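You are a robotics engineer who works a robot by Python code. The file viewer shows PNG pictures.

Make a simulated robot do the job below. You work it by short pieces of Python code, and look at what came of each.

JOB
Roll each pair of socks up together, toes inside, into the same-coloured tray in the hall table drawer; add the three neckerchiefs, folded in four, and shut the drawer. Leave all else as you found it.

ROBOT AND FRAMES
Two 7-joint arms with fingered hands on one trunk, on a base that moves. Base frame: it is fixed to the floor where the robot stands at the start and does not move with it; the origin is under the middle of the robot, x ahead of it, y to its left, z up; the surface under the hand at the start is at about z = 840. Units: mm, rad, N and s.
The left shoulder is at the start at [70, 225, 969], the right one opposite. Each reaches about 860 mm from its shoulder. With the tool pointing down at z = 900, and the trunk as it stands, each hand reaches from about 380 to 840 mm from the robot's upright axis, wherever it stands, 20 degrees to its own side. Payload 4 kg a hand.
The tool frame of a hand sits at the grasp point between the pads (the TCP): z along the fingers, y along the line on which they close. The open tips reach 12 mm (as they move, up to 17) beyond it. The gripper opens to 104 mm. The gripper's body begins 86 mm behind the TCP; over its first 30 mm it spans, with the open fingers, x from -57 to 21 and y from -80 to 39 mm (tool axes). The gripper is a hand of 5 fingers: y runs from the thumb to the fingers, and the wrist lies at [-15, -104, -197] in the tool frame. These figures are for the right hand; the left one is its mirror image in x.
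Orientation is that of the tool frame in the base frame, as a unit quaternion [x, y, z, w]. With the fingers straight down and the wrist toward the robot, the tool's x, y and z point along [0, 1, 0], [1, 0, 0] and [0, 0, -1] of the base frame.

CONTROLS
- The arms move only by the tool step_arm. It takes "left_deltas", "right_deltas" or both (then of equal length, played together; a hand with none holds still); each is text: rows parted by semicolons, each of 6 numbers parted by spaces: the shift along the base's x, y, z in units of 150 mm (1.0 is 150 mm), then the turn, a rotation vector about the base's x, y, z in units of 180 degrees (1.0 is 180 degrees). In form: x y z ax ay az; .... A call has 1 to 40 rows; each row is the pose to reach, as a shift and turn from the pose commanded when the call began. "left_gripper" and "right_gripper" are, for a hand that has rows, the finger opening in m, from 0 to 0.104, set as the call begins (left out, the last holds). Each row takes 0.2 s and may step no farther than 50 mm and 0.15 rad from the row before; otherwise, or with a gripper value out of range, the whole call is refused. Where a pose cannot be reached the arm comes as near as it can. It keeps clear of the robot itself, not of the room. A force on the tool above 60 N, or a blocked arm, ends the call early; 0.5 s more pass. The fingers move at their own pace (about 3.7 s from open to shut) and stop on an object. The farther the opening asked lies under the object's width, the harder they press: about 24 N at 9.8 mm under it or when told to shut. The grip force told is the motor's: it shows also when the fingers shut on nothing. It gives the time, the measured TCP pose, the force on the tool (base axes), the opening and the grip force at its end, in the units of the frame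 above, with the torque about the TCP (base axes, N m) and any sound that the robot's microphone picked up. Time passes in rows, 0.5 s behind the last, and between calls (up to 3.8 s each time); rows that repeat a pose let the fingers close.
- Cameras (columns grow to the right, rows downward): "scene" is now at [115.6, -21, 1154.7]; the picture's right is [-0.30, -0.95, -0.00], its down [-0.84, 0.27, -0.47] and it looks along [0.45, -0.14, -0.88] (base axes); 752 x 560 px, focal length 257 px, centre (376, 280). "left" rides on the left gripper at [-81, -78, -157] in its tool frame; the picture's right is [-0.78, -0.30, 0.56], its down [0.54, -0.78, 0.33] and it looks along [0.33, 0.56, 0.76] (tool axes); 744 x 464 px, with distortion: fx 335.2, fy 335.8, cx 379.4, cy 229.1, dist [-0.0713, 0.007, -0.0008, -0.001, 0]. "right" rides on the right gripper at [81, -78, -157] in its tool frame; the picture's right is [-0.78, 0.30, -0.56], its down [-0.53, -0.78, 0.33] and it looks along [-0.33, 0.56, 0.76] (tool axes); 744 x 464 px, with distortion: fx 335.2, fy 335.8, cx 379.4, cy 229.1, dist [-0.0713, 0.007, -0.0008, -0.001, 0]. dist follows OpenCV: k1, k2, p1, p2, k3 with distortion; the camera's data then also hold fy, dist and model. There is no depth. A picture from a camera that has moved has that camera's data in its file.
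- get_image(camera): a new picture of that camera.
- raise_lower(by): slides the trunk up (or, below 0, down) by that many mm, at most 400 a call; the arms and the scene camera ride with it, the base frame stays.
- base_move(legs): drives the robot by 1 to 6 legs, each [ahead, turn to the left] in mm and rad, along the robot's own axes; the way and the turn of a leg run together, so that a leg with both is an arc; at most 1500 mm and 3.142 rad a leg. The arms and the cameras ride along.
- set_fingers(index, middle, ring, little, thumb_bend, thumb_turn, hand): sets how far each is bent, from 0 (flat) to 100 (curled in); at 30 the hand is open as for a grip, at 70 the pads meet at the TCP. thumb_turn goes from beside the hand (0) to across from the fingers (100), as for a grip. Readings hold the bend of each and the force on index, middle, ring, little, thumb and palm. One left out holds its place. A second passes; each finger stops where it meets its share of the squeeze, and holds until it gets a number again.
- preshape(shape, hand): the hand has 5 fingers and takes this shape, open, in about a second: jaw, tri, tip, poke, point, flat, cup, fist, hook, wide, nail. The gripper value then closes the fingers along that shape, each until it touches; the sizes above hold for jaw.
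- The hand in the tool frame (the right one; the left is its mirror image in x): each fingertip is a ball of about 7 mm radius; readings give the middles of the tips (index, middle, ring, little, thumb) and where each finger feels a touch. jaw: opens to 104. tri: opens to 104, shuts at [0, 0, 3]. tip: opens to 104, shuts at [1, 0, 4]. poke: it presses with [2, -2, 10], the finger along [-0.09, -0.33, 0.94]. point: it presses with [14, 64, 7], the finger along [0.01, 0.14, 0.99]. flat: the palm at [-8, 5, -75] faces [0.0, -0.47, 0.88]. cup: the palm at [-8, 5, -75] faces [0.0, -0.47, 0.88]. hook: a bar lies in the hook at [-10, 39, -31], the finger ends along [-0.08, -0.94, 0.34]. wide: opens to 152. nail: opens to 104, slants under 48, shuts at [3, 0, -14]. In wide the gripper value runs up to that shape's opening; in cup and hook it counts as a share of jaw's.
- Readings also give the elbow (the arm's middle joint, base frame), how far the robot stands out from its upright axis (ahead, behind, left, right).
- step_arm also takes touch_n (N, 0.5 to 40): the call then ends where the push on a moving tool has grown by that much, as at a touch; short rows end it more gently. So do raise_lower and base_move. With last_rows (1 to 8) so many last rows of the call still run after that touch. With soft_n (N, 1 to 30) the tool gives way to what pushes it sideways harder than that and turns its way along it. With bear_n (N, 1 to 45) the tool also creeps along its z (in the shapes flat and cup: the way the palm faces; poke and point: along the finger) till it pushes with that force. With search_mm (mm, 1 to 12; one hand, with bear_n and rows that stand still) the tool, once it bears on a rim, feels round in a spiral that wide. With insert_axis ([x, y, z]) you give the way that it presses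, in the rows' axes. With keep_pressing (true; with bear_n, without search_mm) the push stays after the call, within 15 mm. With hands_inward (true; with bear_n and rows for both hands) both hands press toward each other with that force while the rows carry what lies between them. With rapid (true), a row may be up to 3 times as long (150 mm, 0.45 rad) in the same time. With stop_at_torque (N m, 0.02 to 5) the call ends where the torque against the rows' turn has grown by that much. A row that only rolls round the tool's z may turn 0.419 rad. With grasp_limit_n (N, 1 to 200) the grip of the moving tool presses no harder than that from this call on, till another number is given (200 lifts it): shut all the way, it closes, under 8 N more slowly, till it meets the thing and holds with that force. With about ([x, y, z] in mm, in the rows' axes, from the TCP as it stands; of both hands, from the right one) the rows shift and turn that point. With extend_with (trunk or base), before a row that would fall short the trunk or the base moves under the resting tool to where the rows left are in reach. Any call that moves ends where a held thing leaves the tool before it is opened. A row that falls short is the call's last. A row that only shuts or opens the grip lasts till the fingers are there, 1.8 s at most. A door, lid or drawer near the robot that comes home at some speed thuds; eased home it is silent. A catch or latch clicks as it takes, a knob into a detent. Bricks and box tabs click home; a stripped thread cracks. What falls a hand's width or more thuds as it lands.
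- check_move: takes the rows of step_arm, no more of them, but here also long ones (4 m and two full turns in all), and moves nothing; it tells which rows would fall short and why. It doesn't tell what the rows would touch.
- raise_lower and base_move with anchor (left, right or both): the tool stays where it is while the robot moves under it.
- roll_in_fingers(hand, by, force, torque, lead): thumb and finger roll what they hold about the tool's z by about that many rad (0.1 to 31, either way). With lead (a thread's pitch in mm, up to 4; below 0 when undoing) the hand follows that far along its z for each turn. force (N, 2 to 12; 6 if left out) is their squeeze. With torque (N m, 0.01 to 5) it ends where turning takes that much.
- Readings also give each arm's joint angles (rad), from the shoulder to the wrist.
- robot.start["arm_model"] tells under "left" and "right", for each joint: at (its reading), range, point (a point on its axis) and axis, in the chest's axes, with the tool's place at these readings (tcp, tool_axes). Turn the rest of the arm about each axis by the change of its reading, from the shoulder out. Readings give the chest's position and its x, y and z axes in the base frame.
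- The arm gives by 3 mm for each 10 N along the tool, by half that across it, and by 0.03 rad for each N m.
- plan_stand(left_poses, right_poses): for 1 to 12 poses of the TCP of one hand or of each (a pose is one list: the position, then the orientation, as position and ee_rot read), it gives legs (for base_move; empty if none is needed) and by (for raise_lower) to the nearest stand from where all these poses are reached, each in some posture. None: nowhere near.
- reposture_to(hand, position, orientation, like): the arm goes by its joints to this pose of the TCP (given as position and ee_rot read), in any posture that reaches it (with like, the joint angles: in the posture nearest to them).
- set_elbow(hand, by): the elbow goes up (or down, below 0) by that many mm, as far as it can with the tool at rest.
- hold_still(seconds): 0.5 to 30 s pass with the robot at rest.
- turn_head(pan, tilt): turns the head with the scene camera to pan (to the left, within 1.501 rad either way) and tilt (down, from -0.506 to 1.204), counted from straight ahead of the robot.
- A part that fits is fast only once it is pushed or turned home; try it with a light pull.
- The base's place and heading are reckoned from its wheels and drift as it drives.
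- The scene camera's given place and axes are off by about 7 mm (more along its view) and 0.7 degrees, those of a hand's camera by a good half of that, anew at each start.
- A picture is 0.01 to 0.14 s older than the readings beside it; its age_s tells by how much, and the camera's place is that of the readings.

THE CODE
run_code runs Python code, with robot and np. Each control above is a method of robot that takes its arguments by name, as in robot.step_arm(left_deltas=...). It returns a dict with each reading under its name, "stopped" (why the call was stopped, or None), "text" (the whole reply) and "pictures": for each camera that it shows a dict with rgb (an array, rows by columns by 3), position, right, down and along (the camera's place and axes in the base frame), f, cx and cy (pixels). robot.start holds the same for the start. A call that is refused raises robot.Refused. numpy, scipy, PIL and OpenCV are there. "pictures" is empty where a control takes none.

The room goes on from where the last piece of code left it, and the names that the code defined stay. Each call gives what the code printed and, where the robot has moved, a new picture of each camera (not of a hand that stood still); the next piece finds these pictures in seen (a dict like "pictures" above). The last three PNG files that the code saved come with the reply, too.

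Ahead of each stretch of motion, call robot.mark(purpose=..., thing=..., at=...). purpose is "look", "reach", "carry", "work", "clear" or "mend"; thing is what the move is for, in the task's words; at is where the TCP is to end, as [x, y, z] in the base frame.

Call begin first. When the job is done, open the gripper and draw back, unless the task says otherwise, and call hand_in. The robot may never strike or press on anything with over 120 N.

Request:
begin()

```text
The code runs in /workdir/runs/start0.
time: 0.0
left_position: [620.2, 91.2, 956.4]
left_ee_rot: [0.706, 0.708, -0.001, 0.0]
left_wrist_force: [0.0, 0.0, 0.0]
left_moment: [0.0, 0.0, 0.0]
left_width: 103.7
left_grip_force: 0.0
left_shape: jaw
left_bend: [30.0, 30.0, 30.0, 30.0, 30.0, 97.0]
left_finger forces: [0.0, 0.1, 0.0, 0.0, 0.0, 0.0]
left_fingertips: [[-5.2, 58.1, 3.0], [10.8, 58.4, 3.3], [28.6, 60.1, 0.6], [42.9, 56.8, -18.8], [-0.1, -59.1, 1.4]]
left_joint angles: [1.667, 0.417, -1.126, 1.494, 1.054, -1.71, 0.927]
left_elbow: [377.0, 342.0, 1007.0]
right_position: [432.4, -360.6, 960.7]
right_ee_rot: [0.706, 0.708, -0.001, -0.001]
right_wrist_force: [0.0, 0.0, 0.0]
right_moment: [0.0, 0.0, 0.0]
right_width: 103.7
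right_grip_force: 0.1
right_shape: jaw
right_bend: [30.0, 30.0, 30.0, 30.0, 30.0, 97.0]
right_finger forces: [0.0, 0.0, 0.0, 0.0, 0.0, 0.0]
right_fingertips: [[5.3, 57.6, 3.7], [-11.1, 59.5, 4.2], [-28.0, 58.7, -0.4], [-44.3, 56.2, -19.4], [0.4, -58.5, 2.2]]
right_joint angles: [1.424, 1.382, -0.716, 2.101, 1.492, -1.7, 0.653]
right_elbow: [146.0, -547.0, 973.0]
trunk travel left (down, up): [-464.0, 476.0]
robot x, y, heading: [-0.7, -0.3, -0.004]
stands out: [700.0, 270.0, 420.0, 620.0]
chest position: [0.2, -0.2, 969.2]
chest axes: [[1.0, 0.0, -0.0002], [0.0, 1.0, 0.0001], [0.0002, -0.0001, 1.0]]
head pan, tilt: [-0.307, 1.077]
at 0 s; pictures: scene, right, left
```

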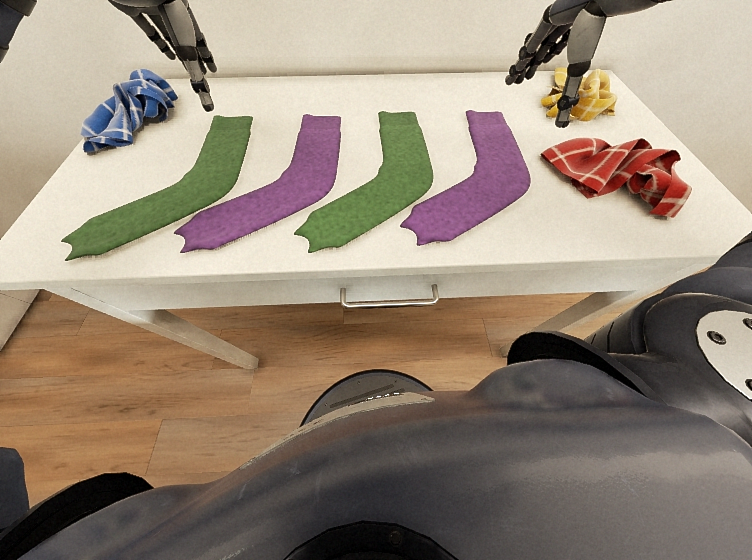

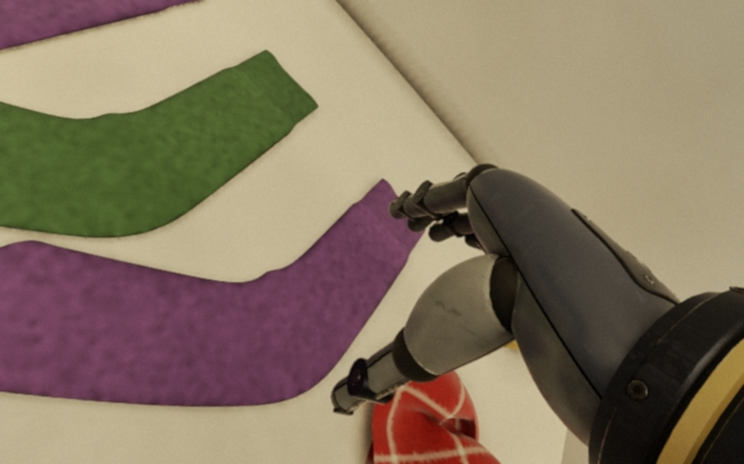

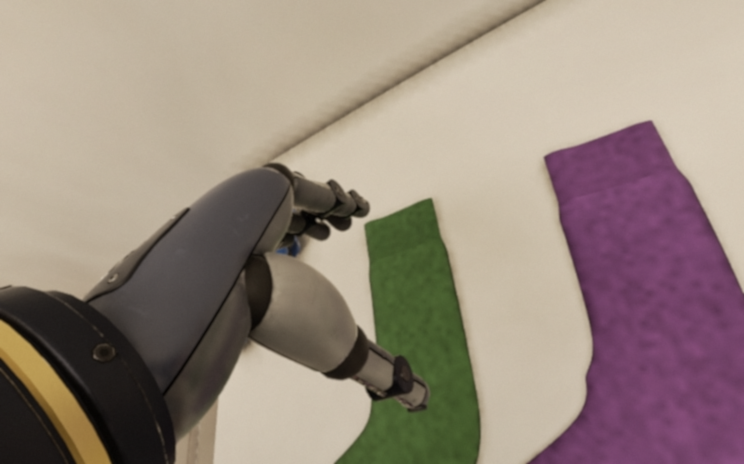

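```python
import numpy as np, cv2, json
from PIL import Image
print(robot.start.keys())
for k,v in robot.start.items():
    if k not in ('pictures','text'): print(k, v)
for c,p in robot.start['pictures'].items():
    print(c, {k:(v if k!='rgb' else v.shape) for k,v in p.items()})
p=robot.start['pictures']['scene']
Image.fromarray(p['rgb']).resize((1504,1120),Image.LANCZOS).save('scene0.png')
```

```text
dict_keys(['stopped', 'text', 'time', 'left_position', 'left_ee_rot', 'left_wrist_force', 'left_moment', 'left_width', 'left_grip_force', 'left_shape', 'left_bend', 'left_finger forces', 'left_fingertips', 'left_joint angles', 'left_elbow', 'right_position', 'right_ee_rot', 'right_wrist_force', 'right_moment', 'right_width', 'right_grip_force', 'right_shape', 'right_bend', 'right_finger forces', 'right_fingertips', 'right_joint angles', 'right_elbow', 'trunk travel left (down, up)', 'robot x, y, heading', 'stands out', 'chest position', 'chest axes', 'head pan, tilt', 'pictures', 'arm_model'])
stopped None
time 0.0
left_position [620.2, 91.2, 956.4]
left_ee_rot [0.706, 0.708, -0.001, 0.0]
left_wrist_force [0.0, 0.0, 0.0]
left_moment [0.0, 0.0, 0.0]
left_width 103.7
left_grip_force 0.0
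left_shape jaw
left_bend [30.0, 30.0, 30.0, 30.0, 30.0, 97.0]
left_finger forces [0.0, 0.1, 0.0, 0.0, 0.0, 0.0]
left_fingertips [[-5.2, 58.1, 3.0], [10.8, 58.4, 3.3], [28.6, 60.1, 0.6], [42.9, 56.8, -18.8], [-0.1, -59.1, 1.4]]
left_joint angles [1.667, 0.417, -1.126, 1.494, 1.054, -1.71, 0.927]
left_elbow [377.0, 342.0, 1007.0]
right_position [432.4, -360.6, 960.7]
right_ee_rot [0.706, 0.708, -0.001, -0.001]
right_wrist_force [0.0, 0.0, 0.0]
right_moment [0.0, 0.0, 0.0]
right_width 103.7
right_grip_force 0.1
right_shape jaw
right_bend [30.0, 30.0, 30.0, 30.0, 30.0, 97.0]
right_finger forces [0.0, 0.0, 0.0, 0.0, 0.0, 0.0]
right_fingertips [[5.3, 57.6, 3.7], [-11.1, 59.5, 4.2], [-28.0, 58.7, -0.4], [-44.3, 56.2, -19.4], [0.4, -58.5, 2.2]]
right_joint angles [1.424, 1.382, -0.716, 2.101, 1.492, -1.7, 0.653]
right_elbow [146.0, -547.0, 973.0]
trunk travel left (down, up) [-464.0, 476.0]
robot x, y, heading [-0.7, -0.3, -0.004]
stands out [700.0, 270.0, 420.0, 620.0]
chest position [0.2, -0.2, 969.2]
chest axes [[1.0, 0.0, -0.0002], [0.0, 1.0, 0.0001], [0.0002, -0.0001, 1.0]]
head pan, tilt [-0.307, 1.077]
arm_model {'left': {'at': [1.66644, 0.41766, -1.12486, 1.49435, 1.05435, -1.71095, 0.92712], 'range': [[-1.15192, 2.96706], [-0.40143, 2.56563], [-2.56563, 2.56563], [0.03491, 2.51327], [-2.86234, 2.86234], [-2.00713, 2.00713], [-3.00197, 3.00197]], 'point': [[69.8, 155.1, 0.1], [69.8, 225.1, 0.1], [159.9, 265.3, 8.7], [376.5, 342.5, 38.2], [433.0, 273.4, 85.8], [515.6, 106.6, 184.8], [548.7, 106.6, 140.8]], 'axis': [[0.0, -1.0, 0.0001], [-0.0956, 0.0001, 0.9954], [-0.9098, -0.4057, -0.0873], [0.2604, -0.3943, -0.8813], [-0.3917, 0.7912, -0.4697], [-0.6388, -0.6012, -0.48], [-0.601, 0.0004, 0.7993]], 'slides': [False, False, False, False, False, False, False], 'tcp': [619.9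, 91.5, -12.5], 'tool_axes': [[-0.0009, 1.0, -0.0012], [1.0, 0.0009, -0.001], [-0.001, -0.0012, -1.0]]}, 'right': {'at': [1.42384, 1.38195, -0.71524, 2.10085, 1.49138, -1.70047, 0.65258], 'range': [[-1.15192, 2.96706], [-0.40143, 2.56563], [-2.56563, 2.56563], [0.03491, 2.51327], [-2.86234, 2.86234], [-2.00713, 2.00713], [-3.00197, 3.00197]], 'point': [[69.8, -154.9, 0.1], [69.8, -224.9, 0.1], [88.2, -322.1, -2.6], [146.1, -546.6, 4.1], [211.5, -502.5, 67.5], [327.7, -375.4, 189.1], [360.8, -375.3, 145.2]], 'axis': [[0.0, -1.0, 0.0001], [-0.1462, -0.0001, -0.9893], [0.1858, -0.9822, -0.0273], [-0.6376, -0.1417, 0.7572], [0.5511, 0.6029, 0.5769], [0.486, -0.7939, 0.3653], [0.6013, 0.0004, -0.799]], 'slides': [False, False, False, False, False, False, False], 'tcp': [432.0, -360.3, -8.2], 'tool_axes': [[-0.0011, 1.0, -0.0003], [1.0, 0.0011, -0.0006], [-0.0006, -0.0003, -1.0]]}}
scene {'position': array([ 115.6,  -21. , 1154.7]), 'right': array([-3.031e-01, -9.530e-01, -1.000e-04]), 'down': array([-0.839 ,  0.2668, -0.4743]), 'along': array([ 0.452 , -0.1437, -0.8804]), 'f': 257.4, 'cx': 376.0, 'cy': 280.0, 'age_s': 0.029, 'rgb': (560, 752, 3)}
right {'position': array([ 354.1, -280. , 1117.3]), 'right': array([ 0.2979, -0.7753,  0.557 ]), 'down': array([-0.7763, -0.5364, -0.3314]), 'along': array([ 0.5556, -0.3336, -0.7616]), 'f': 335.2, 'cx': 379.4, 'cy': 229.1, 'fy': 335.8, 'dist': array([-0.0713,  0.007 , -0.0008, -0.001 ,  0.    ]), 'model': 'radial', 'age_s': 0.029, 'rgb': (464, 744, 3)}
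left {'position': array([ 543.4,    9.2, 1112.5]), 'right': array([-0.2956, -0.7773, -0.5553]), 'down': array([-0.7782,  0.5331, -0.3321]), 'along': array([ 0.5541,  0.3339, -0.7625]), 'f': 335.2, 'cx': 379.4, 'cy': 229.1, 'fy': 335.8, 'dist': array([-0.0713,  0.007 , -0.0008, -0.001 ,  0.    ]), 'model': 'radial', 'age_s': 0.046, 'rgb': (464, 744, 3)}
at 0 s; pictures: scene0.png
```

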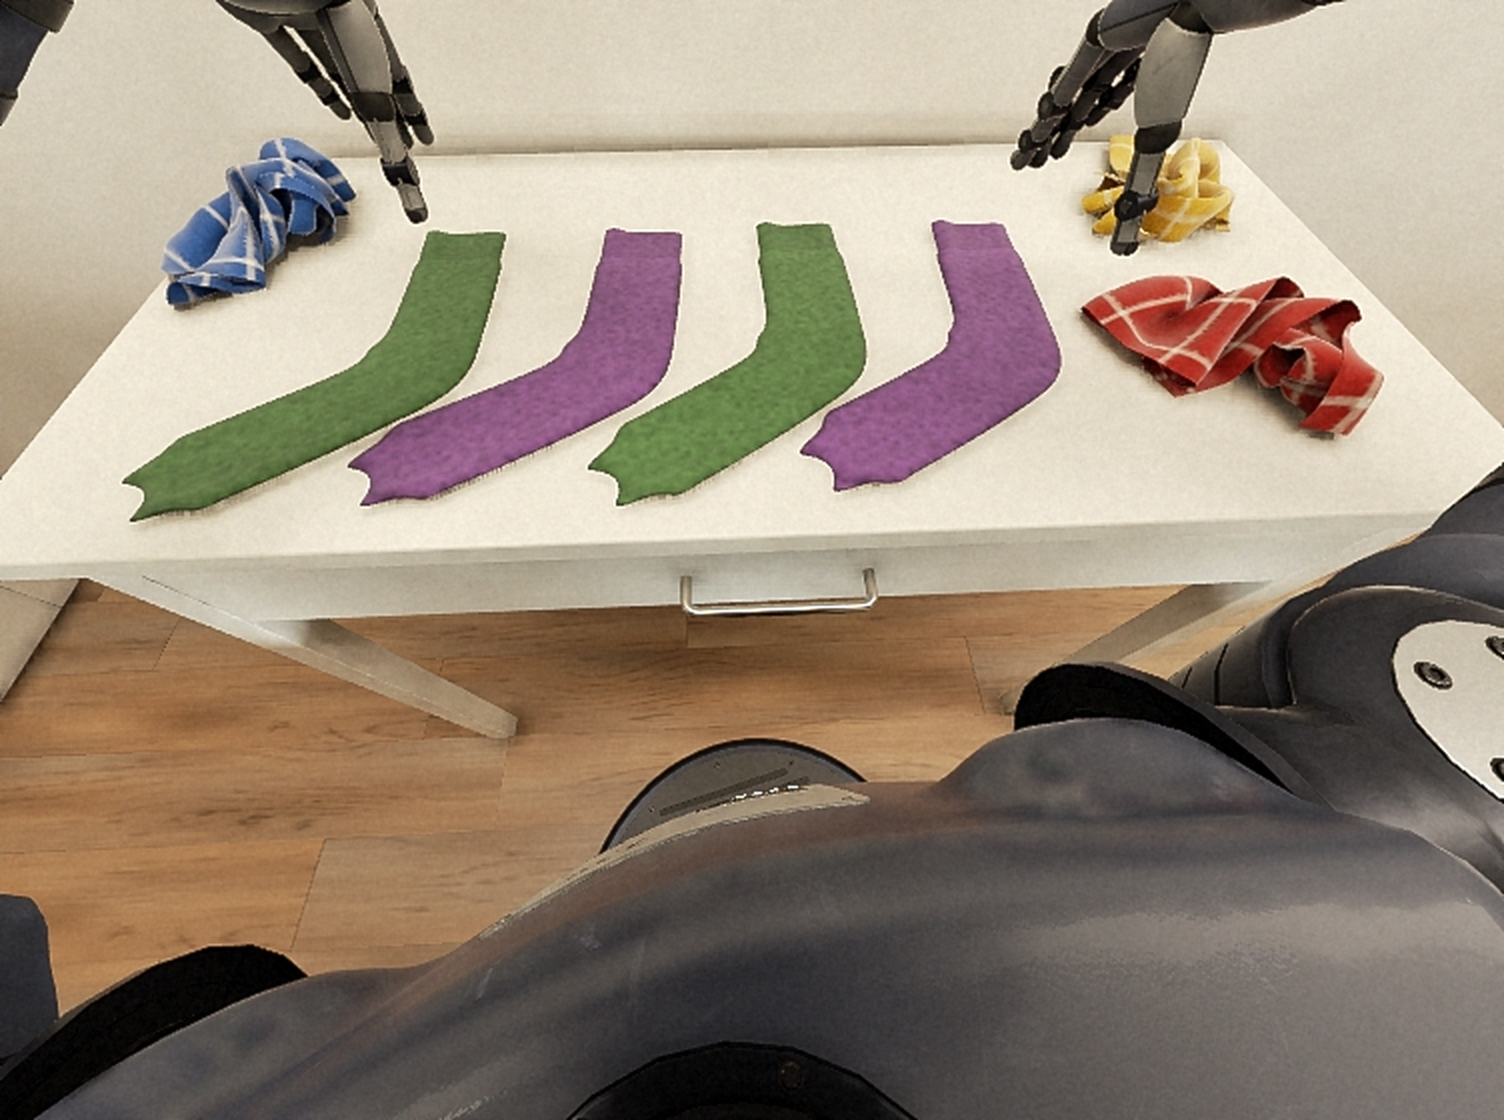

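```python
from scipy.spatial.transform import Rotation as Rot
def ray(p,u,v):
    fx=p['f']; fy=p.get('fy',fx)
    if p.get('dist') is not None:
        K=np.array([[fx,0,p['cx']],[0,fy,p['cy']],[0,0,1.]])
        x,y=cv2.undistortPoints(np.array([[[u,v]]],float),K,np.array(p['dist'],float))[0,0]
    else:
        x=(u-p['cx'])/fx; y=(v-p['cy'])/fy
    d=np.array(p['right'])*x+np.array(p['down'])*y+np.array(p['along'])
    return np.array(p['position'],float), d/np.linalg.norm(d)
def hit(p,u,v,z=840):
    o,d=ray(p,u,v); return o+d*(z-o[2])/d[2]
def proj(p,P):
    P=np.asarray(P,float); sh=P.shape[:-1]
    q=P.reshape(-1,3)-np.array(p['position'])
    X=q@np.array(p['right']);Y=q@np.array(p['down']);Z=q@np.array(p['along'])
    bad=Z<1
    Z=np.where(bad,1,Z)
    x=X/Z;y=Y/Z
    if p.get('dist') is not None:
        k1,k2,p1,p2,k3=p['dist']; r2=x*x+y*y
        bad|=r2>3
        f=1+k1*r2+k2*r2*r2+k3*r2**3
        x,y=x*f+2*p1*x*y+p2*(r2+2*x*x), y*f+p1*(r2+2*y*y)+2*p2*x*y
    uv=np.stack([x*p['f']+p['cx'],y*p.get('fy',p['f'])+p['cy']],-1)
    uv[bad]=-1e4
    return uv.reshape(sh+(2,))
def tri(obs):
    A=np.zeros((3,3));b=np.zeros(3);rs=[]
    for p,u,v in obs:
        o,d=ray(p,u,v);M=np.eye(3)-np.outer(d,d);A+=M;b+=M@o;rs.append((o,M))
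    P=np.linalg.solve(A,b)
    return P,[float(np.linalg.norm(M@(P-o))) for o,M in rs]
def ortho(p,xr=(100,850),yr=(-750,450),z=840,s=1.2,grid=50,name=None):
    xs=xr[1]-np.arange(int((xr[1]-xr[0])*s))/s
    ys=yr[1]-np.arange(int((yr[1]-yr[0])*s))/s
    X,Y=np.meshgrid(xs,ys,indexing='ij')
    uv=proj(p,np.stack([X,Y,np.full_like(X,z)],-1)).astype(np.float32)
    im=cv2.remap(p['rgb'],uv[...,0],uv[...,1],cv2.INTER_CUBIC)
    if grid:
        ov=im.copy()
        for x in range(int(np.ceil(xr[0]/grid))*grid,int(xr[1])+1,grid):
            r=int(round((xr[1]-x)*s)); cv2.line(ov,(0,r),(im.shape[1],r),(0,120,255),1)
        for y in range(int(np.ceil(yr[0]/grid))*grid,int(yr[1])+1,grid):
            c=int(round((yr[1]-y)*s)); cv2.line(ov,(c,0),(c,im.shape[0]),(0,120,255),1)
        im=cv2.addWeighted(ov,0.3,im,0.7,0)
        for x in range(int(np.ceil(xr[0]/grid))*grid,int(xr[1])+1,grid):
            r=int(round((xr[1]-x)*s)); cv2.putText(im,str(x),(2,r-2),0,0.4,(255,0,0),1,cv2.LINE_AA)
        for y in range(int(np.ceil(yr[0]/grid))*grid,int(yr[1])+1,grid):
            c=int(round((yr[1]-y)*s)); cv2.putText(im,str(y),(c+2,12),0,0.4,(255,0,0),1,cv2.LINE_AA)
    if name: Image.fromarray(im).save(name)
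    return im
def crop(p,u0,v0,u1,v1,k=4,name='crop.png'):
    im=Image.fromarray(p['rgb'][v0:v1,u0:u1]).resize(((u1-u0)*k,(v1-v0)*k),Image.LANCZOS); im.save(name)
S0=robot.start['pictures']
ortho(S0['scene'],name='o0.png')
# triangulate sock cuff corners
print(tri([(S0['scene'],213.5,116),(S0['left'],364,224)]))
print(tri([(S0['scene'],252.5,116.5),(S0['left'],432,198)]))
print(tri([(S0['scene'],303.5,114.5),(S0['left'],544,157)]))
print(tri([(S0['scene'],341,116.5),(S0['left'],651,121)]))
print(tri([(S0['scene'],379,112),(S0['right'],267,50)]))
print(tri([(S0['scene'],415,112),(S0['right'],318,105)]))
print(tri([(S0['scene'],466.5,111),(S0['right'],384,179)]))
```

```text
(array([756.55568702, 138.92961342, 841.69297227]), [3.6087565248594458, 3.6087565248594613])
(array([739.17882102,  61.20017889, 835.643473  ]), [2.7446287429802183, 2.7446287429802556])
(array([707.77313538, -43.44776988, 837.38805692]), [3.4020346467851073, 3.4020346467850775])
(array([ 684.22889815, -121.05721951,  832.80489789]), [1.9313822069006514, 1.9313822069006186])
(array([ 663.11274753, -200.60635819,  843.17430265]), [2.1276905340741212, 2.1276905340740804])
(array([ 648.2826078 , -277.28770155,  838.45469662]), [2.554859041856443, 2.5548590418564463])
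(array([ 620.01091324, -386.17101976,  836.88753996]), [2.688799471091648, 2.6887994710917265])
at 0 s; pictures: o0.png
```

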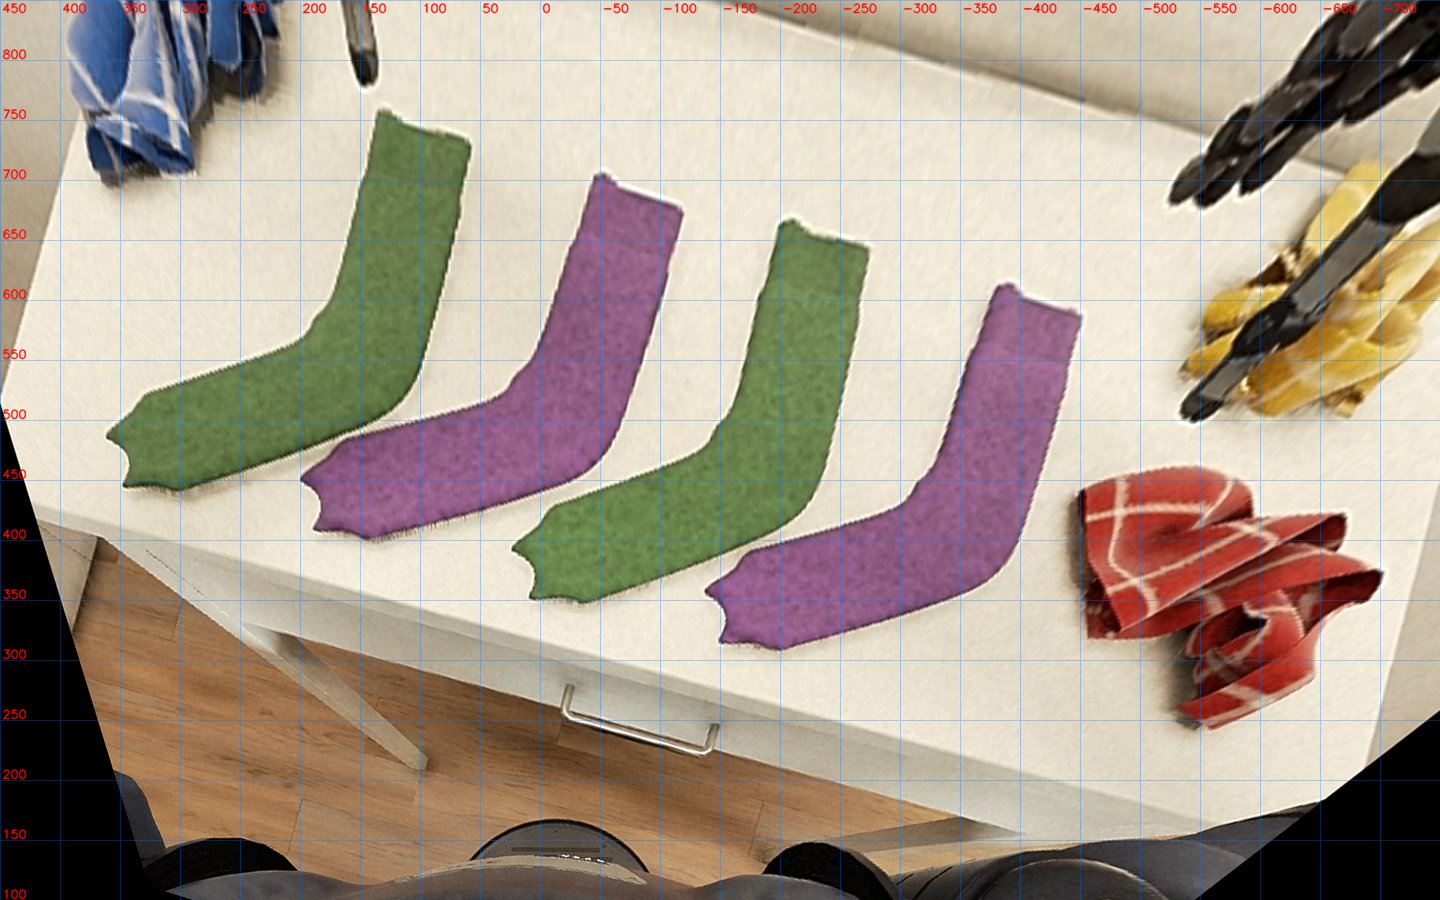

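```python
import time,datetime
sc=S0['scene']
for nm,uv in dict(fl=(20,282),fm=(376,266),fr=(700,255),bl=(170,79),br=(610,70.5),r1=(750,209),l1=(2,238)).items():
    print(nm,hit(sc,*uv,838).round())
crop(sc,60,50,220,170,7,'c1.png')
crop(sc,520,50,720,240,6,'c2.png')
crop(sc,40,170,480,320,3,'c3.png')
```

```text
fl [425. 400. 838.]
fm [300. -80. 838.]
fr [ 173. -541.  838.]
bl [954. 234. 838.]
br [ 666. -807.  838.]
r1 [ 218. -698.  838.]
l1 [522. 451. 838.]
at 0 s; pictures: c1.png, c2.png, c3.png
```

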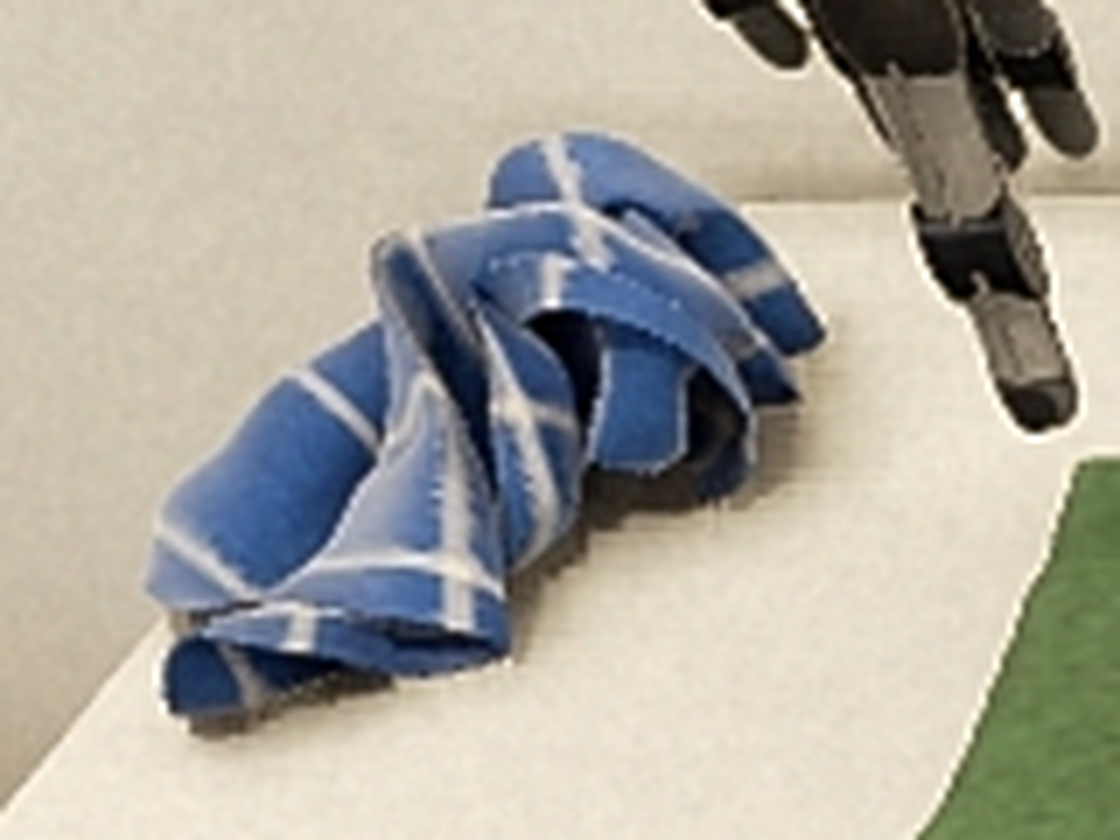

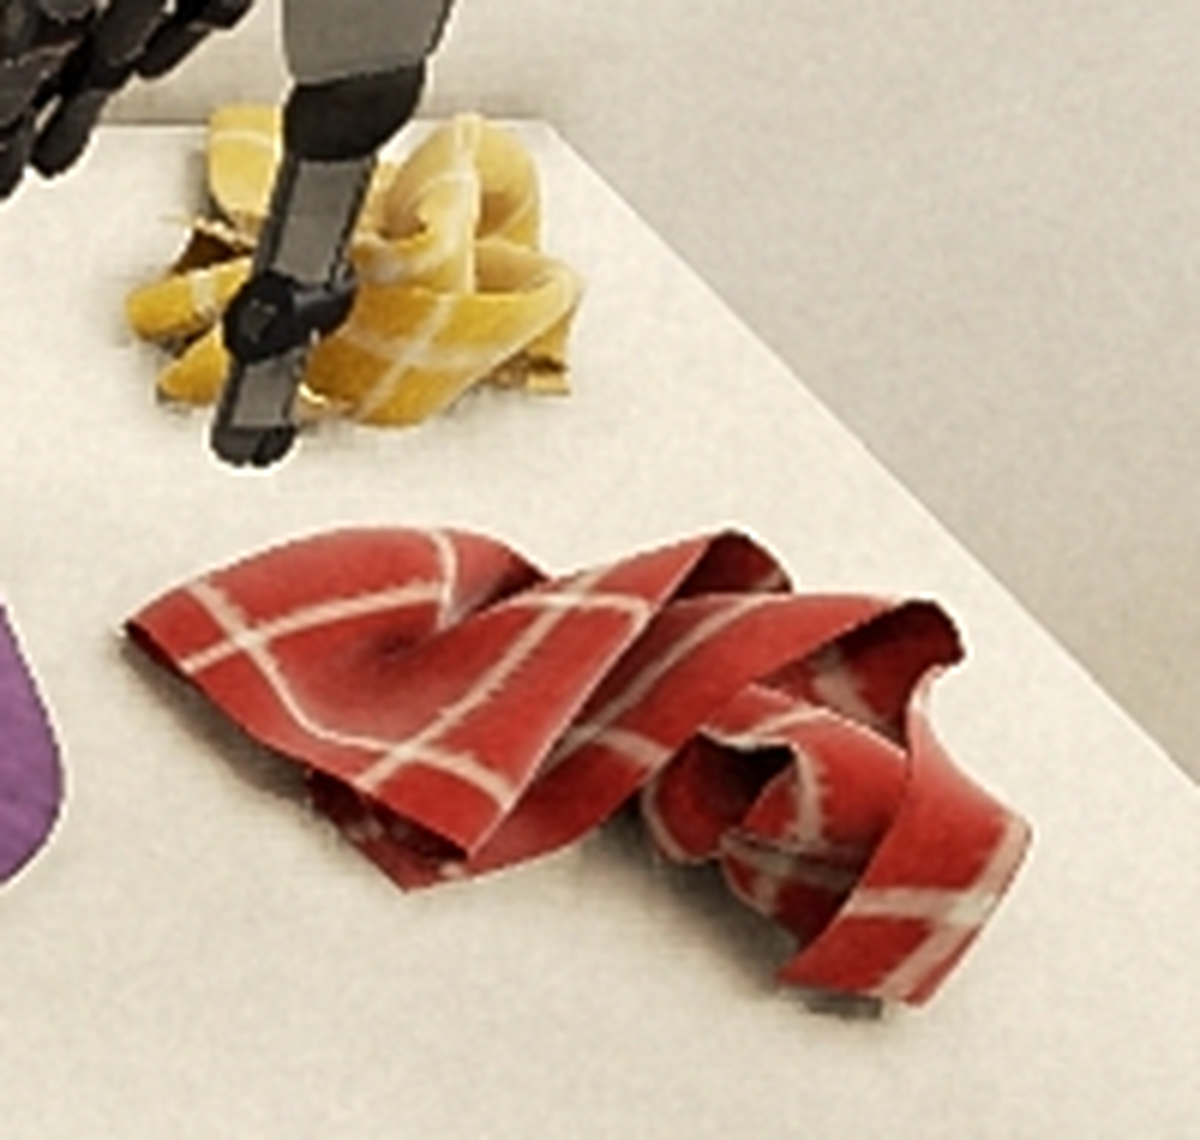

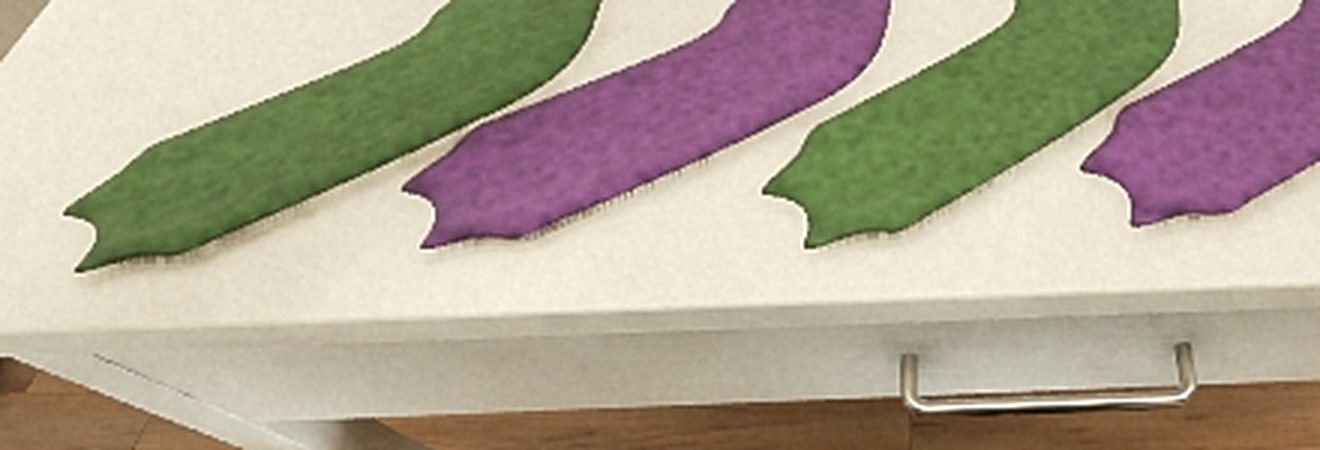

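```python
from scipy.optimize import least_squares
TH=-0.264
RT=Rot.from_euler('z',TH).as_matrix()   # table axes in base
def T2B(P): return np.asarray(P,float)@RT.T
def B2T(P): return np.asarray(P,float)@RT
def orthoT(p,ur=(250,900),vr=(-650,620),z=840,s=1.15,grid=50,name=None,pts=None):
    xs=ur[1]-np.arange(int((ur[1]-ur[0])*s))/s
    ys=vr[1]-np.arange(int((vr[1]-vr[0])*s))/s
    X,Y=np.meshgrid(xs,ys,indexing='ij')
    uv=proj(p,T2B(np.stack([X,Y,np.full_like(X,z)],-1))).astype(np.float32)
    im=cv2.remap(p['rgb'],uv[...,0],uv[...,1],cv2.INTER_CUBIC)
    if grid:
        ov=im.copy()
        U=range(int(np.ceil(ur[0]/grid))*grid,int(ur[1])+1,grid);V=range(int(np.ceil(vr[0]/grid))*grid,int(vr[1])+1,grid)
        for x in U:
            r=int(round((ur[1]-x)*s)); cv2.line(ov,(0,r),(im.shape[1],r),(0,120,255),1)
        for y in V:
            c=int(round((vr[1]-y)*s)); cv2.line(ov,(c,0),(c,im.shape[0]),(0,120,255),1)
        im=cv2.addWeighted(ov,0.3,im,0.7,0)
        for x in U:
            r=int(round((ur[1]-x)*s)); cv2.putText(im,str(x),(2,r-2),0,0.4,(255,0,0),1,cv2.LINE_AA)
        for y in V:
            c=int(round((vr[1]-y)*s)); cv2.putText(im,str(y),(c+2,12),0,0.4,(255,0,0),1,cv2.LINE_AA)
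    if pts is not None:
        for q in pts: cv2.circle(im,(int(round((vr[1]-q[1])*s)),int(round((ur[1]-q[0])*s))),3,(0,255,255),-1)
    if name: Image.fromarray(im).save(name)
    return im
AM=robot.start['arm_model']
def fk(h,q,full=False):
    m=AM[h];R=np.eye(3);t=np.zeros(3);pts=[]
    for i in range(7):
        a=np.array(m['axis'][i]);a=a/np.linalg.norm(a);p=np.array(m['point'][i])
        pts.append(R@p+t)
        Ri=Rot.from_rotvec(a*(q[i]-m['at'][i])).as_matrix()
        t=t+R@(p-Ri@p);R=R@Ri
    P=R@np.array(m['tcp'])+t; Rt=R@np.array(m['tool_axes']).T
    return (P,Rt,np.array(pts)) if full else (P,Rt)
def ik(h,P,Rt,q0=None,w=3.0):
    m=AM[h];rg=np.array(m['range']);q0=np.array(m['at']) if q0 is None else np.array(q0)
    mid=rg.mean(1);hw=(rg[:,1]-rg[:,0])/2
    def f(q):
        p,R=fk(h,q)
        return np.r_[p-P,200*Rot.from_matrix(R@Rt.T).as_rotvec(),w*((q-mid)/hw)**5,0.3*(q-q0)]
    r=least_squares(f,np.clip(q0,rg[:,0]+.03,rg[:,1]-.03),bounds=(rg[:,0]+.02,rg[:,1]-.02),max_nfev=60)
    e=f(r.x);return r.x,np.linalg.norm(e[:3]),np.linalg.norm(e[3:6])/200
R0=np.array([[0,1,0],[1,0,0],[0,0,-1.]]).T
def ori(yaw=0,pitch=0,roll=0):
    # table frame; yaw: direction of tool y (deg, left +); pitch + : fingers swing back toward the thumb side (wrist goes over); roll about the y direction
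    return Rot.from_euler('ZYX',[yaw,pitch,roll],degrees=True).as_matrix()@R0
print(ori(0,30)[:,2], ori(0,0,30)[:,2])
orthoT(sc,name='o0.png')
def chestpose(PT,RTt,stand):
    u,v,hd,z=stand
    Rz=Rot.from_euler('z',hd,degrees=True).as_matrix()
    return Rz.T@(np.array(PT,float)-[u,v,z]), Rz.T@RTt
for z in (969,1100,1200,1300):
    print('z',z)
    for h,P,o in [('left',(370,290,860),(-60,-40)),('left',(400,230,860),(-60,55)),('left',(600,110,860),(0,-40)),('left',(650,110,860),(0,55)),('left',(360,100,845),(-60,0)),('left',(360,460,845),(-60,0)),('right',(690,-55,845),(0,0)),('left',(690,290,845),(0,0)),('right',(690,110,845),(30,0)),('right',(690,290,845),(30,0))]:
        q,e,er=ik(h,*chestpose(P,ori(*o),(0,0,0,z)))
        print(h,P,o,q.round(2),round(e),round(er,2))
```

```text
[-0.5        0.        -0.8660254] [ 0.         0.5       -0.8660254]
z 969
left (370, 290, 860) (-60, -40) [ 2.24  2.   -2.13  2.19  2.49 -0.9  -1.11] 0 0.0
left (400, 230, 860) (-60, 55) [ 2.16  0.64 -2.04  1.88  2.   -1.68  0.03] 0 0.0
left (600, 110, 860) (0, -40) [ 1.32  0.71 -1.38  2.15  0.1  -1.45  1.41] 0 0.0
left (650, 110, 860) (0, 55) [ 1.72 -0.08 -1.54  0.13  1.64 -1.89  0.24] 27 0.14
left (360, 100, 845) (-60, 0) [ 1.58  1.02 -1.27  2.42  1.56 -1.17  0.41] 0 0.0
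left (360, 460, 845) (-60, 0) [ 1.61  1.79 -1.38  1.83  2.16 -1.44 -0.98] 0 0.0
right (690, -55, 845) (0, 0) [ 1.68  0.31 -1.52  1.24  1.12 -1.3   0.98] 0 0.0
left (690, 290, 845) (0, 0) [ 1.59  0.79 -1.37  1.34  1.2  -1.23  0.57] 0 0.0
right (690, 110, 845) (30, 0) [ 1.66 -0.08 -1.46  0.8   1.32 -1.1   0.4 ] 0 0.0
right (690, 290, 845) (30, 0) [ 1.67 -0.38 -1.57  0.58  1.31 -0.85  0.57] 43 0.2
z 1100
left (370, 290, 860) (-60, -40) [ 2.21  1.98 -2.55  2.07  2.62 -0.78 -1.63] 0 0.0
left (400, 230, 860) (-60, 55) [ 1.78  0.67 -1.97  1.91  1.69 -1.58  0.13] 0 0.0
left (600, 110, 860) (0, -40) [ 0.72  0.62 -1.1   2.03 -0.33 -1.24  1.28] 0 0.0
left (650, 110, 860) (0, 55) [ 1.5  -0.08 -1.23  0.13  1.28 -1.73  0.23] 23 0.12
left (360, 100, 845) (-60, 0) [ 1.1   1.02 -1.3   2.44  1.09 -1.05  0.37] 0 0.0
left (360, 460, 845) (-60, 0) [ 1.48  1.79 -1.68  1.84  2.15 -1.08 -1.22] 0 0.0
right (690, -55, 845) (0, 0) [ 1.36  0.31 -1.41  1.26  0.82 -1.23  1.02] 0 0.0
left (690, 290, 845) (0, 0) [ 1.26  0.78 -1.24  1.35  0.98 -1.07  0.61] 0 0.0
right (690, 110, 845) (30, 0) [ 1.42 -0.07 -1.46  0.81  1.11 -0.95  0.44] 0 0.0
right (690, 290, 845) (30, 0) [ 1.42 -0.38 -1.57  0.57  1.06 -0.72  0.62] 47 0.19
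z 1200
left (370, 290, 860) (-60, -40) [ 0.52  1.54 -1.4   1.86  0.34  0.76  0.56] 0 0.0
left (400, 230, 860) (-60, 55) [ 1.48  0.66 -1.9   1.82  1.45 -1.53  0.14] 0 0.0
left (600, 110, 860) (0, -40) [ 0.61  0.59 -1.2   1.82 -0.56 -1.1   1.5 ] 0 0.0
left (650, 110, 860) (0, 55) [ 1.36 -0.08 -1.34  0.13  1.35 -1.55  0.22] 28 0.16
left (360, 100, 845) (-60, 0) [ 0.8   0.98 -1.33  2.3   0.81 -0.91  0.29] 0 0.0
left (360, 460, 845) (-60, 0) [ 1.16  1.68 -1.7   1.73  2.3  -0.8  -1.47] 0 0.0
right (690, -55, 845) (0, 0) [ 1.14  0.25 -1.32  1.14  0.61 -1.11  0.98] 0 0.0
left (690, 290, 845) (0, 0) [ 1.05  0.71 -1.16  1.23  0.84 -0.92  0.59] 0 0.0
right (690, 110, 845) (30, 0) [ 1.25 -0.15 -1.48  0.62  1.05 -0.78  0.37] 0 0.0
right (690, 290, 845) (30, 0) [ 1.23 -0.38 -1.57  0.52  0.87 -0.59  0.67] 61 0.21
z 1300
left (370, 290, 860) (-60, -40) [ 0.37  1.29 -1.37  1.56  0.33  0.85  0.45] 0 0.0
left (400, 230, 860) (-60, 55) [ 1.19  0.61 -1.81  1.63  1.23 -1.47  0.09] 0 0.0
left (600, 110, 860) (0, -40) [ 0.52  0.5  -1.25  1.52 -0.81 -0.97  1.75] 0 0.0
left (650, 110, 860) (0, 55) [ 1.22 -0.08 -1.32  0.13  1.3  -1.34  0.22] 40 0.22
left (360, 100, 845) (-60, 0) [ 0.6   0.9  -1.36  2.07  0.64 -0.72  0.22] 0 0.0
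left (360, 460, 845) (-60, 0) [-0.32  1.32 -0.24  1.53  2.11 -0.81 -1.53] 0 0.0
right (690, -55, 845) (0, 0) [ 1.    0.15 -1.33  0.87  0.5  -0.89  0.97] 0 0.0
left (690, 290, 845) (0, 0) [ 0.94  0.59 -1.2   0.99  0.8  -0.7   0.56] 0 0.0
right (690, 110, 845) (30, 0) [ 1.11 -0.36 -1.45  0.14  1.19 -0.51  0.05] 9 0.03
right (690, 290, 845) (30, 0) [ 1.06 -0.38 -1.57  0.44  0.67 -0.44  0.74] 87 0.23
at 0 s; pictures: o0.png
```

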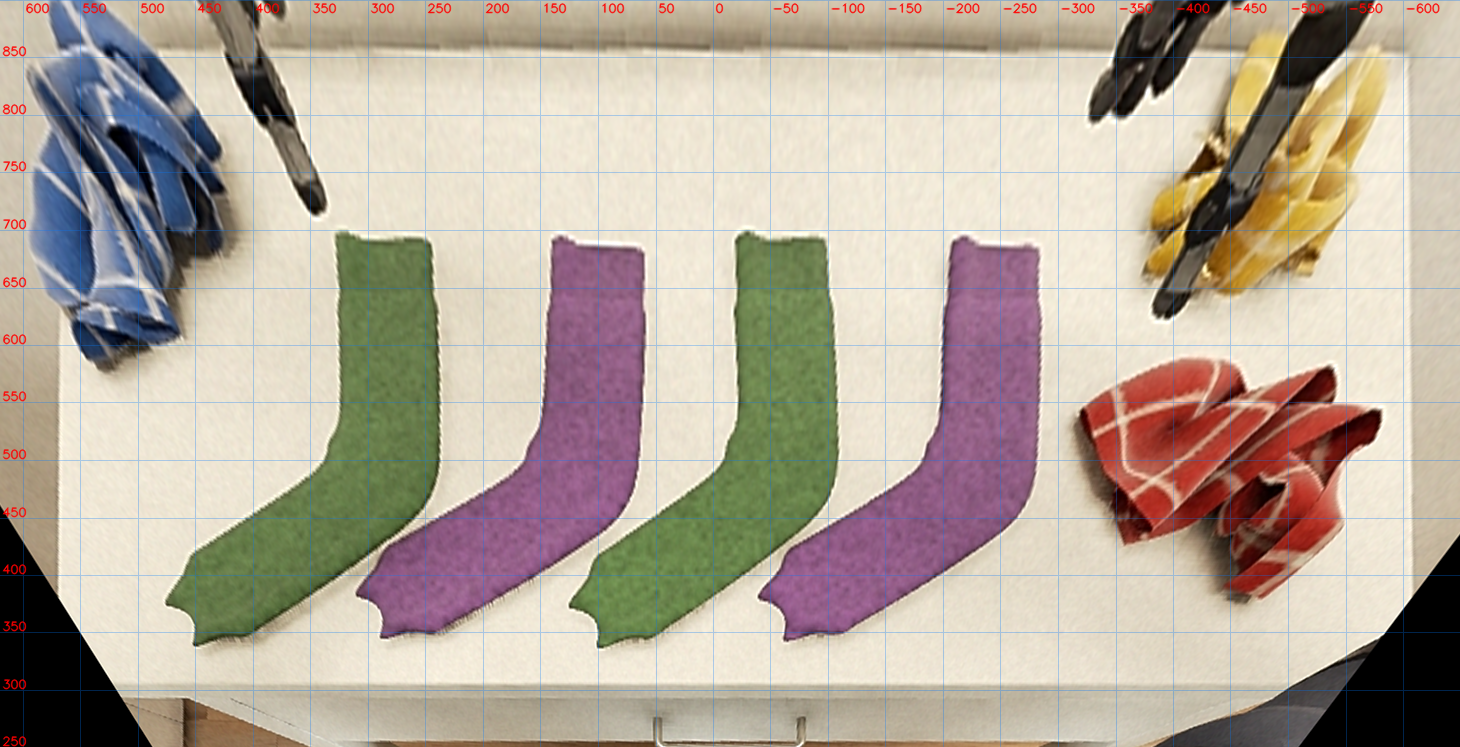

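```python
ST=dict(robot.start)
LOG=[]
def upd(r,show=True):
    global ST
    for k,v in r.items():
        if k!='pictures': ST[k]=v
    LOG.append({k:v for k,v in r.items() if k not in('pictures','text')})
    if show: rep(r)
    return r
def pose(h):
    return B2T(ST[h+'_position']), RT.T@Rot.from_quat(ST[h+'_ee_rot']).as_matrix()
def ypr(R): return Rot.from_matrix(R@R0.T).as_euler('ZYX',degrees=True)
def tips(h):
    P,R=pose(h); return P+np.array(ST[h+'_fingertips'])@R.T
def rep(r=None,hands=('left','right')):
    if r is not None:
        print('t',r.get('time'),'stopped:',r.get('stopped'),{k:v for k,v in r.items() if k not in robot.start and k!='pictures'})
    for h in hands:
        P,R=pose(h)
        print(' ',h,'P',P.round(1),'ypr',ypr(R).round(1),'F',B2T(ST[h+'_wrist_force']).round(1),'w',ST[h+'_width'],'gf',ST[h+'_grip_force'],'ff',ST[h+'_finger forces'],'q',np.round(ST[h+'_joint angles'],2))
def mark(purpose,thing,P): robot.mark(purpose=purpose,thing=thing,at=[float(x) for x in T2B(P).round()])
robot.mark(purpose='look',thing='socks and neckerchiefs on the hall table',at=[620,91,1156])
r=upd(robot.raise_lower(by=200))
print(r['text'])
p=robot.get_image(camera='scene'); print(p.keys())
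```

```text
t 3.0 stopped: None {}
  left P [ 575.3  249.6 1155.6] ypr [15.1  0.2  0. ] F [-0.8 -0.1  0.5] w 103.7 gf 0.1 ff [0.1, 0.0, 0.1, 0.0, 0.1, 0.0] q [ 1.66  0.42 -1.12  1.5   1.05 -1.71  0.93]
  right P [ 511.8 -235.6 1159.8] ypr [15.3  0.2  0. ] F [ 0.3 -1.3 -0.4] w 103.7 gf 0.0 ff [0.0, 0.0, 0.0, 0.1, 0.0, 0.1] q [ 1.43  1.39 -0.73  2.1   1.49 -1.69  0.65]
time: 3.0
left_position: [620.5, 90.8, 1155.6]
left_ee_rot: [0.707, 0.707, -0.001, -0.001]
left_wrist_force: [-0.8, 0.1, 0.5]
left_moment: [-0.11, -0.04, 0.18]
left_width: 103.7
left_grip_force: 0.1
left_shape: jaw
left_bend: [30.0, 30.0, 30.0, 30.0, 30.0, 97.0]
left_finger forces: [0.1, 0.0, 0.1, 0.0, 0.1, 0.0]
left_fingertips: [[-5.2, 58.1, 3.0], [10.8, 58.4, 3.3], [28.6, 60.1, 0.6], [42.9, 56.8, -18.8], [-0.1, -59.1, 1.4]]
left_joint angles: [1.662, 0.417, -1.122, 1.497, 1.051, -1.712, 0.929]
left_elbow: [377.0, 342.0, 1207.0]
right_position: [432.6, -361.0, 1159.8]
right_ee_rot: [0.706, 0.708, -0.001, -0.001]
right_wrist_force: [0.0, -1.3, -0.4]
right_moment: [0.13, -0.23, 0.27]
right_width: 103.7
right_grip_force: 0.0
right_shape: jaw
right_bend: [30.0, 30.0, 30.0, 30.0, 30.0, 97.0]
right_finger forces: [0.0, 0.0, 0.0, 0.1, 0.0, 0.1]
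right_fingertips: [[5.3, 57.6, 3.7], [-11.1, 59.5, 4.2], [-28.0, 58.7, -0.4], [-44.3, 56.2, -19.4], [0.4, -58.5, 2.2]]
right_joint angles: [1.431, 1.389, -0.73, 2.103, 1.494, -1.691, 0.653]
right_elbow: [144.0, -547.0, 1175.0]
trunk travel left (down, up): [-664.0, 276.0]
robot x, y, heading: [-0.7, -0.3, -0.004]
stands out: [700.0, 270.0, 420.0, 620.0]
chest position: [0.6, -0.4, 1170.1]
chest axes: [[1.0, 0.0, -0.0006], [0.0, 1.0, 0.0003], [0.0006, -0.0003, 1.0]]
head pan, tilt: [-0.307, 1.077]
dict_keys(['stopped', 'text', 'taken', 'pictures'])
at 3 s; pictures: scene, right, left
```

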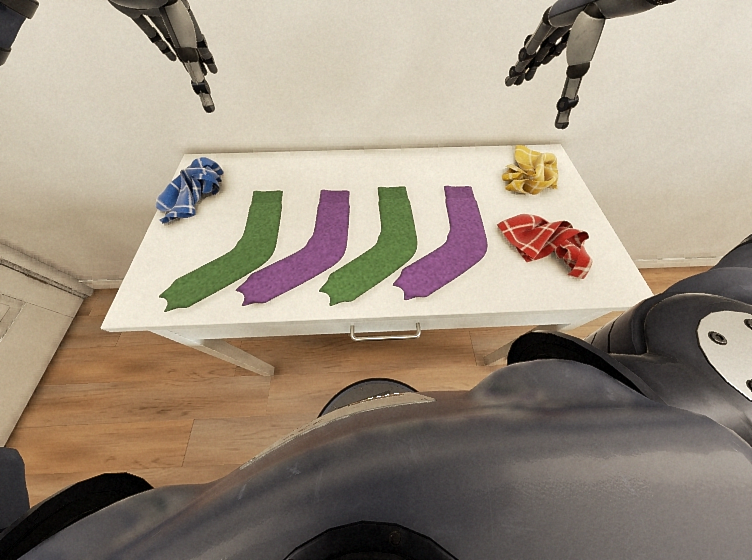

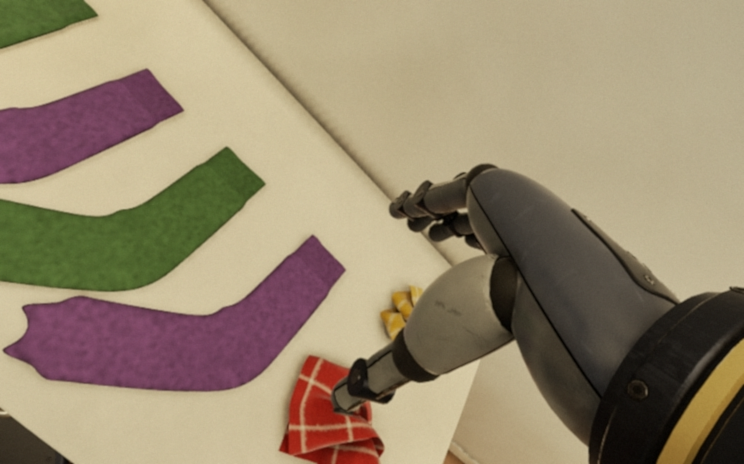

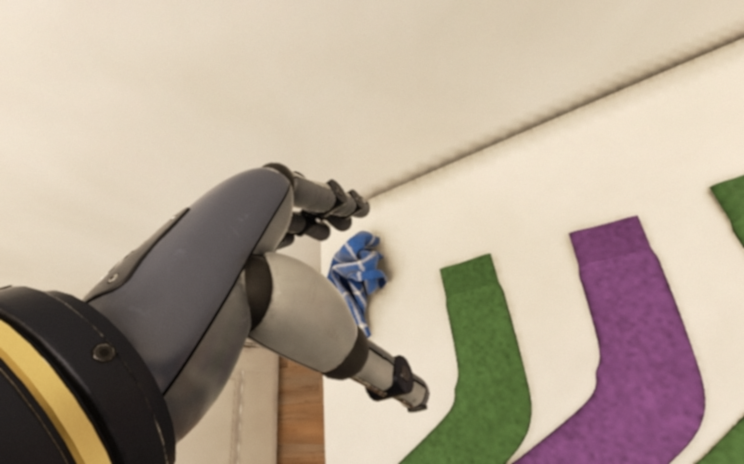

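```python
from scipy.ndimage import map_coordinates, distance_transform_edt
S1={k:dict(v) for k,v in seen.items()}
def sockmask(p):
    hsv=cv2.cvtColor(cv2.GaussianBlur(p['rgb'],(3,3),0.7),cv2.COLOR_RGB2HSV).astype(int)
    H,S,V=hsv[...,0],hsv[...,1],hsv[...,2]
    g=(H>30)&(H<75)&(S>70); pu=(H>135)&(H<172)&(S>60)
    return g,pu
def lum_mask(p):
    g,pu=sockmask(p); m=(g|pu).astype(np.uint8)
    m=cv2.morphologyEx(m,cv2.MORPH_OPEN,np.ones((3,3),np.uint8))
    n,lab,st,_=cv2.connectedComponentsWithStats(m)
    m=np.isin(lab,[i for i in range(1,n) if st[i,4]>300]).astype(np.uint8)
    near=cv2.dilate(m,np.ones((5,5),np.uint8))>0
    k=3
    G=cv2.resize(p['rgb'][...,1].astype(np.float32),None,fx=k,fy=k,interpolation=cv2.INTER_CUBIC)
    nr=cv2.resize(near.astype(np.uint8),None,fx=k,fy=k,interpolation=cv2.INTER_NEAREST)>0
    inn=cv2.resize(cv2.erode(m,np.ones((3,3),np.uint8)),None,fx=k,fy=k,interpolation=cv2.INTER_NEAREST)>0
    ring=(cv2.dilate(m,np.ones((13,13),np.uint8))>0)&~near
    thr=(np.median(p['rgb'][...,1][m>0])+np.median(p['rgb'][...,1][ring]))/2
    M=((G<thr)&nr)|inn
    sd=(distance_transform_edt(~M)-distance_transform_edt(M))/k
    cs,_=cv2.findContours(M.astype(np.uint8),cv2.RETR_EXTERNAL,cv2.CHAIN_APPROX_NONE)
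    pts=np.concatenate([c[::12,0] for c in cs if len(c)>100]).astype(float)
    return sd,(pts+.5)/k-.5
def corr(p,c):
    A=np.array([p['right'],p['down'],p['along']]).T
    U,_,Vt=np.linalg.svd(A);A=U@Vt
    q=dict(p);q['position']=np.array(p['position'])+A@c[:3]
    B=A@Rot.from_rotvec(c[3:6]).as_matrix()
    q['right'],q['down'],q['along']=B.T
    return q
def hits(p,uv,z):
    uv=np.asarray(uv,float);fx=p['f'];fy=p.get('fy',fx)
    if p.get('dist') is not None:
        K=np.array([[fx,0,p['cx']],[0,fy,p['cy']],[0,0,1.]])
        xy=cv2.undistortPoints(uv[:,None,:],K,np.array(p['dist'],float))[:,0]
    else: xy=(uv-[p['cx'],p['cy']])/fx
    d=xy[:,:1]*p['right']+xy[:,1:]*p['down']+p['along']
    return p['position']+d*((z-p['position'][2])/d[:,2:])
PICS=[(c,S[c]) for S in (S0,S1) for c in ('scene','left','right')]
DAT=[lum_mask(p) for c,p in PICS]
def resid(x):
    C=dict(scene=x[0:6],left=x[6:12],right=x[12:18]);z=x[18]
    ps=[corr(p,C[c]*[1,1,1,.01,.01,.01]) for c,p in PICS]
    out=[]
    for i in range(6):
        pts=DAT[i][1];h,w=PICS[i][1]['rgb'].shape[:2]
        pts=pts[(pts[:,0]>4)&(pts[:,1]>4)&(pts[:,0]<w-5)&(pts[:,1]<h-5)]
        W=hits(ps[i],pts,z)
        for j in (0,3):
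            if j==i: continue
            uv=proj(ps[j],W)
            out.append(0.5*map_coordinates(DAT[j][0],[(uv[:,1]+.5)*3-.5,(uv[:,0]+.5)*3-.5],order=1,mode='nearest'))
    out.append(x[:18]/np.array([4,4,6,.8,.8,.8]+[2.5,2.5,3.5,.5,.5,.5]*2)); out.append([(z-842)/6])
    return np.concatenate(out)
x0=np.zeros(19);x0[18]=841
rs=least_squares(resid,x0,loss='soft_l1',f_scale=0.5,diff_step=None,x_scale=1,method='trf')
print(np.median(abs(resid(x0))),np.median(abs(rs.fun)),rs.x.round(2))
CAL={c:rs.x[6*i:6*i+6]*[1,1,1,.01,.01,.01] for i,c in enumerate(('scene','left','right'))}
def cam(c,S=None): return corr((seen if S is None else S)[c],CAL[c])
ims=[orthoT(cam(c,S),z=rs.x[18],s=1.15).astype(float) for S in (S0,S1) for c in ('scene',)]
Image.fromarray(np.mean(ims,0).astype(np.uint8)).save('o1.png')
# fingertip check
def showtips(c,S=None,name='t.png',k=2,extra=None):
    p=cam(c,S);im=cv2.resize(p['rgb'],None,fx=k,fy=k,interpolation=cv2.INTER_CUBIC)
    for h in ('left','right'):
        for q in proj(p,T2B(tips(h))):
            cv2.circle(im,(int((q[0]+.5)*k),int((q[1]+.5)*k)),3,(255,0,0),-1)
    if extra is not None:
        for q in proj(p,T2B(np.array(extra,float))): cv2.circle(im,(int((q[0]+.5)*k),int((q[1]+.5)*k)),3,(0,255,255),-1)
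    Image.fromarray(im).save(name)
showtips('scene',name='t1.png');showtips('left',name='t2.png')
```

```text
0.5579592175782173 0.1829047667146067 [ 9.3000e-01 -2.2900e+00 -1.6100e+00 -4.0000e-02 -8.0000e-02 -7.9000e-01
  2.7300e+00 -8.0000e-02 -2.0200e+00 -3.6000e-01  3.4000e-01 -5.2000e-01
 -3.9900e+00 -2.2600e+00 -4.4000e-01 -2.9000e-01  3.9000e-01  6.6000e-01
  8.4033e+02]
at 3 s; pictures: o1.png, t1.png, t2.png
```

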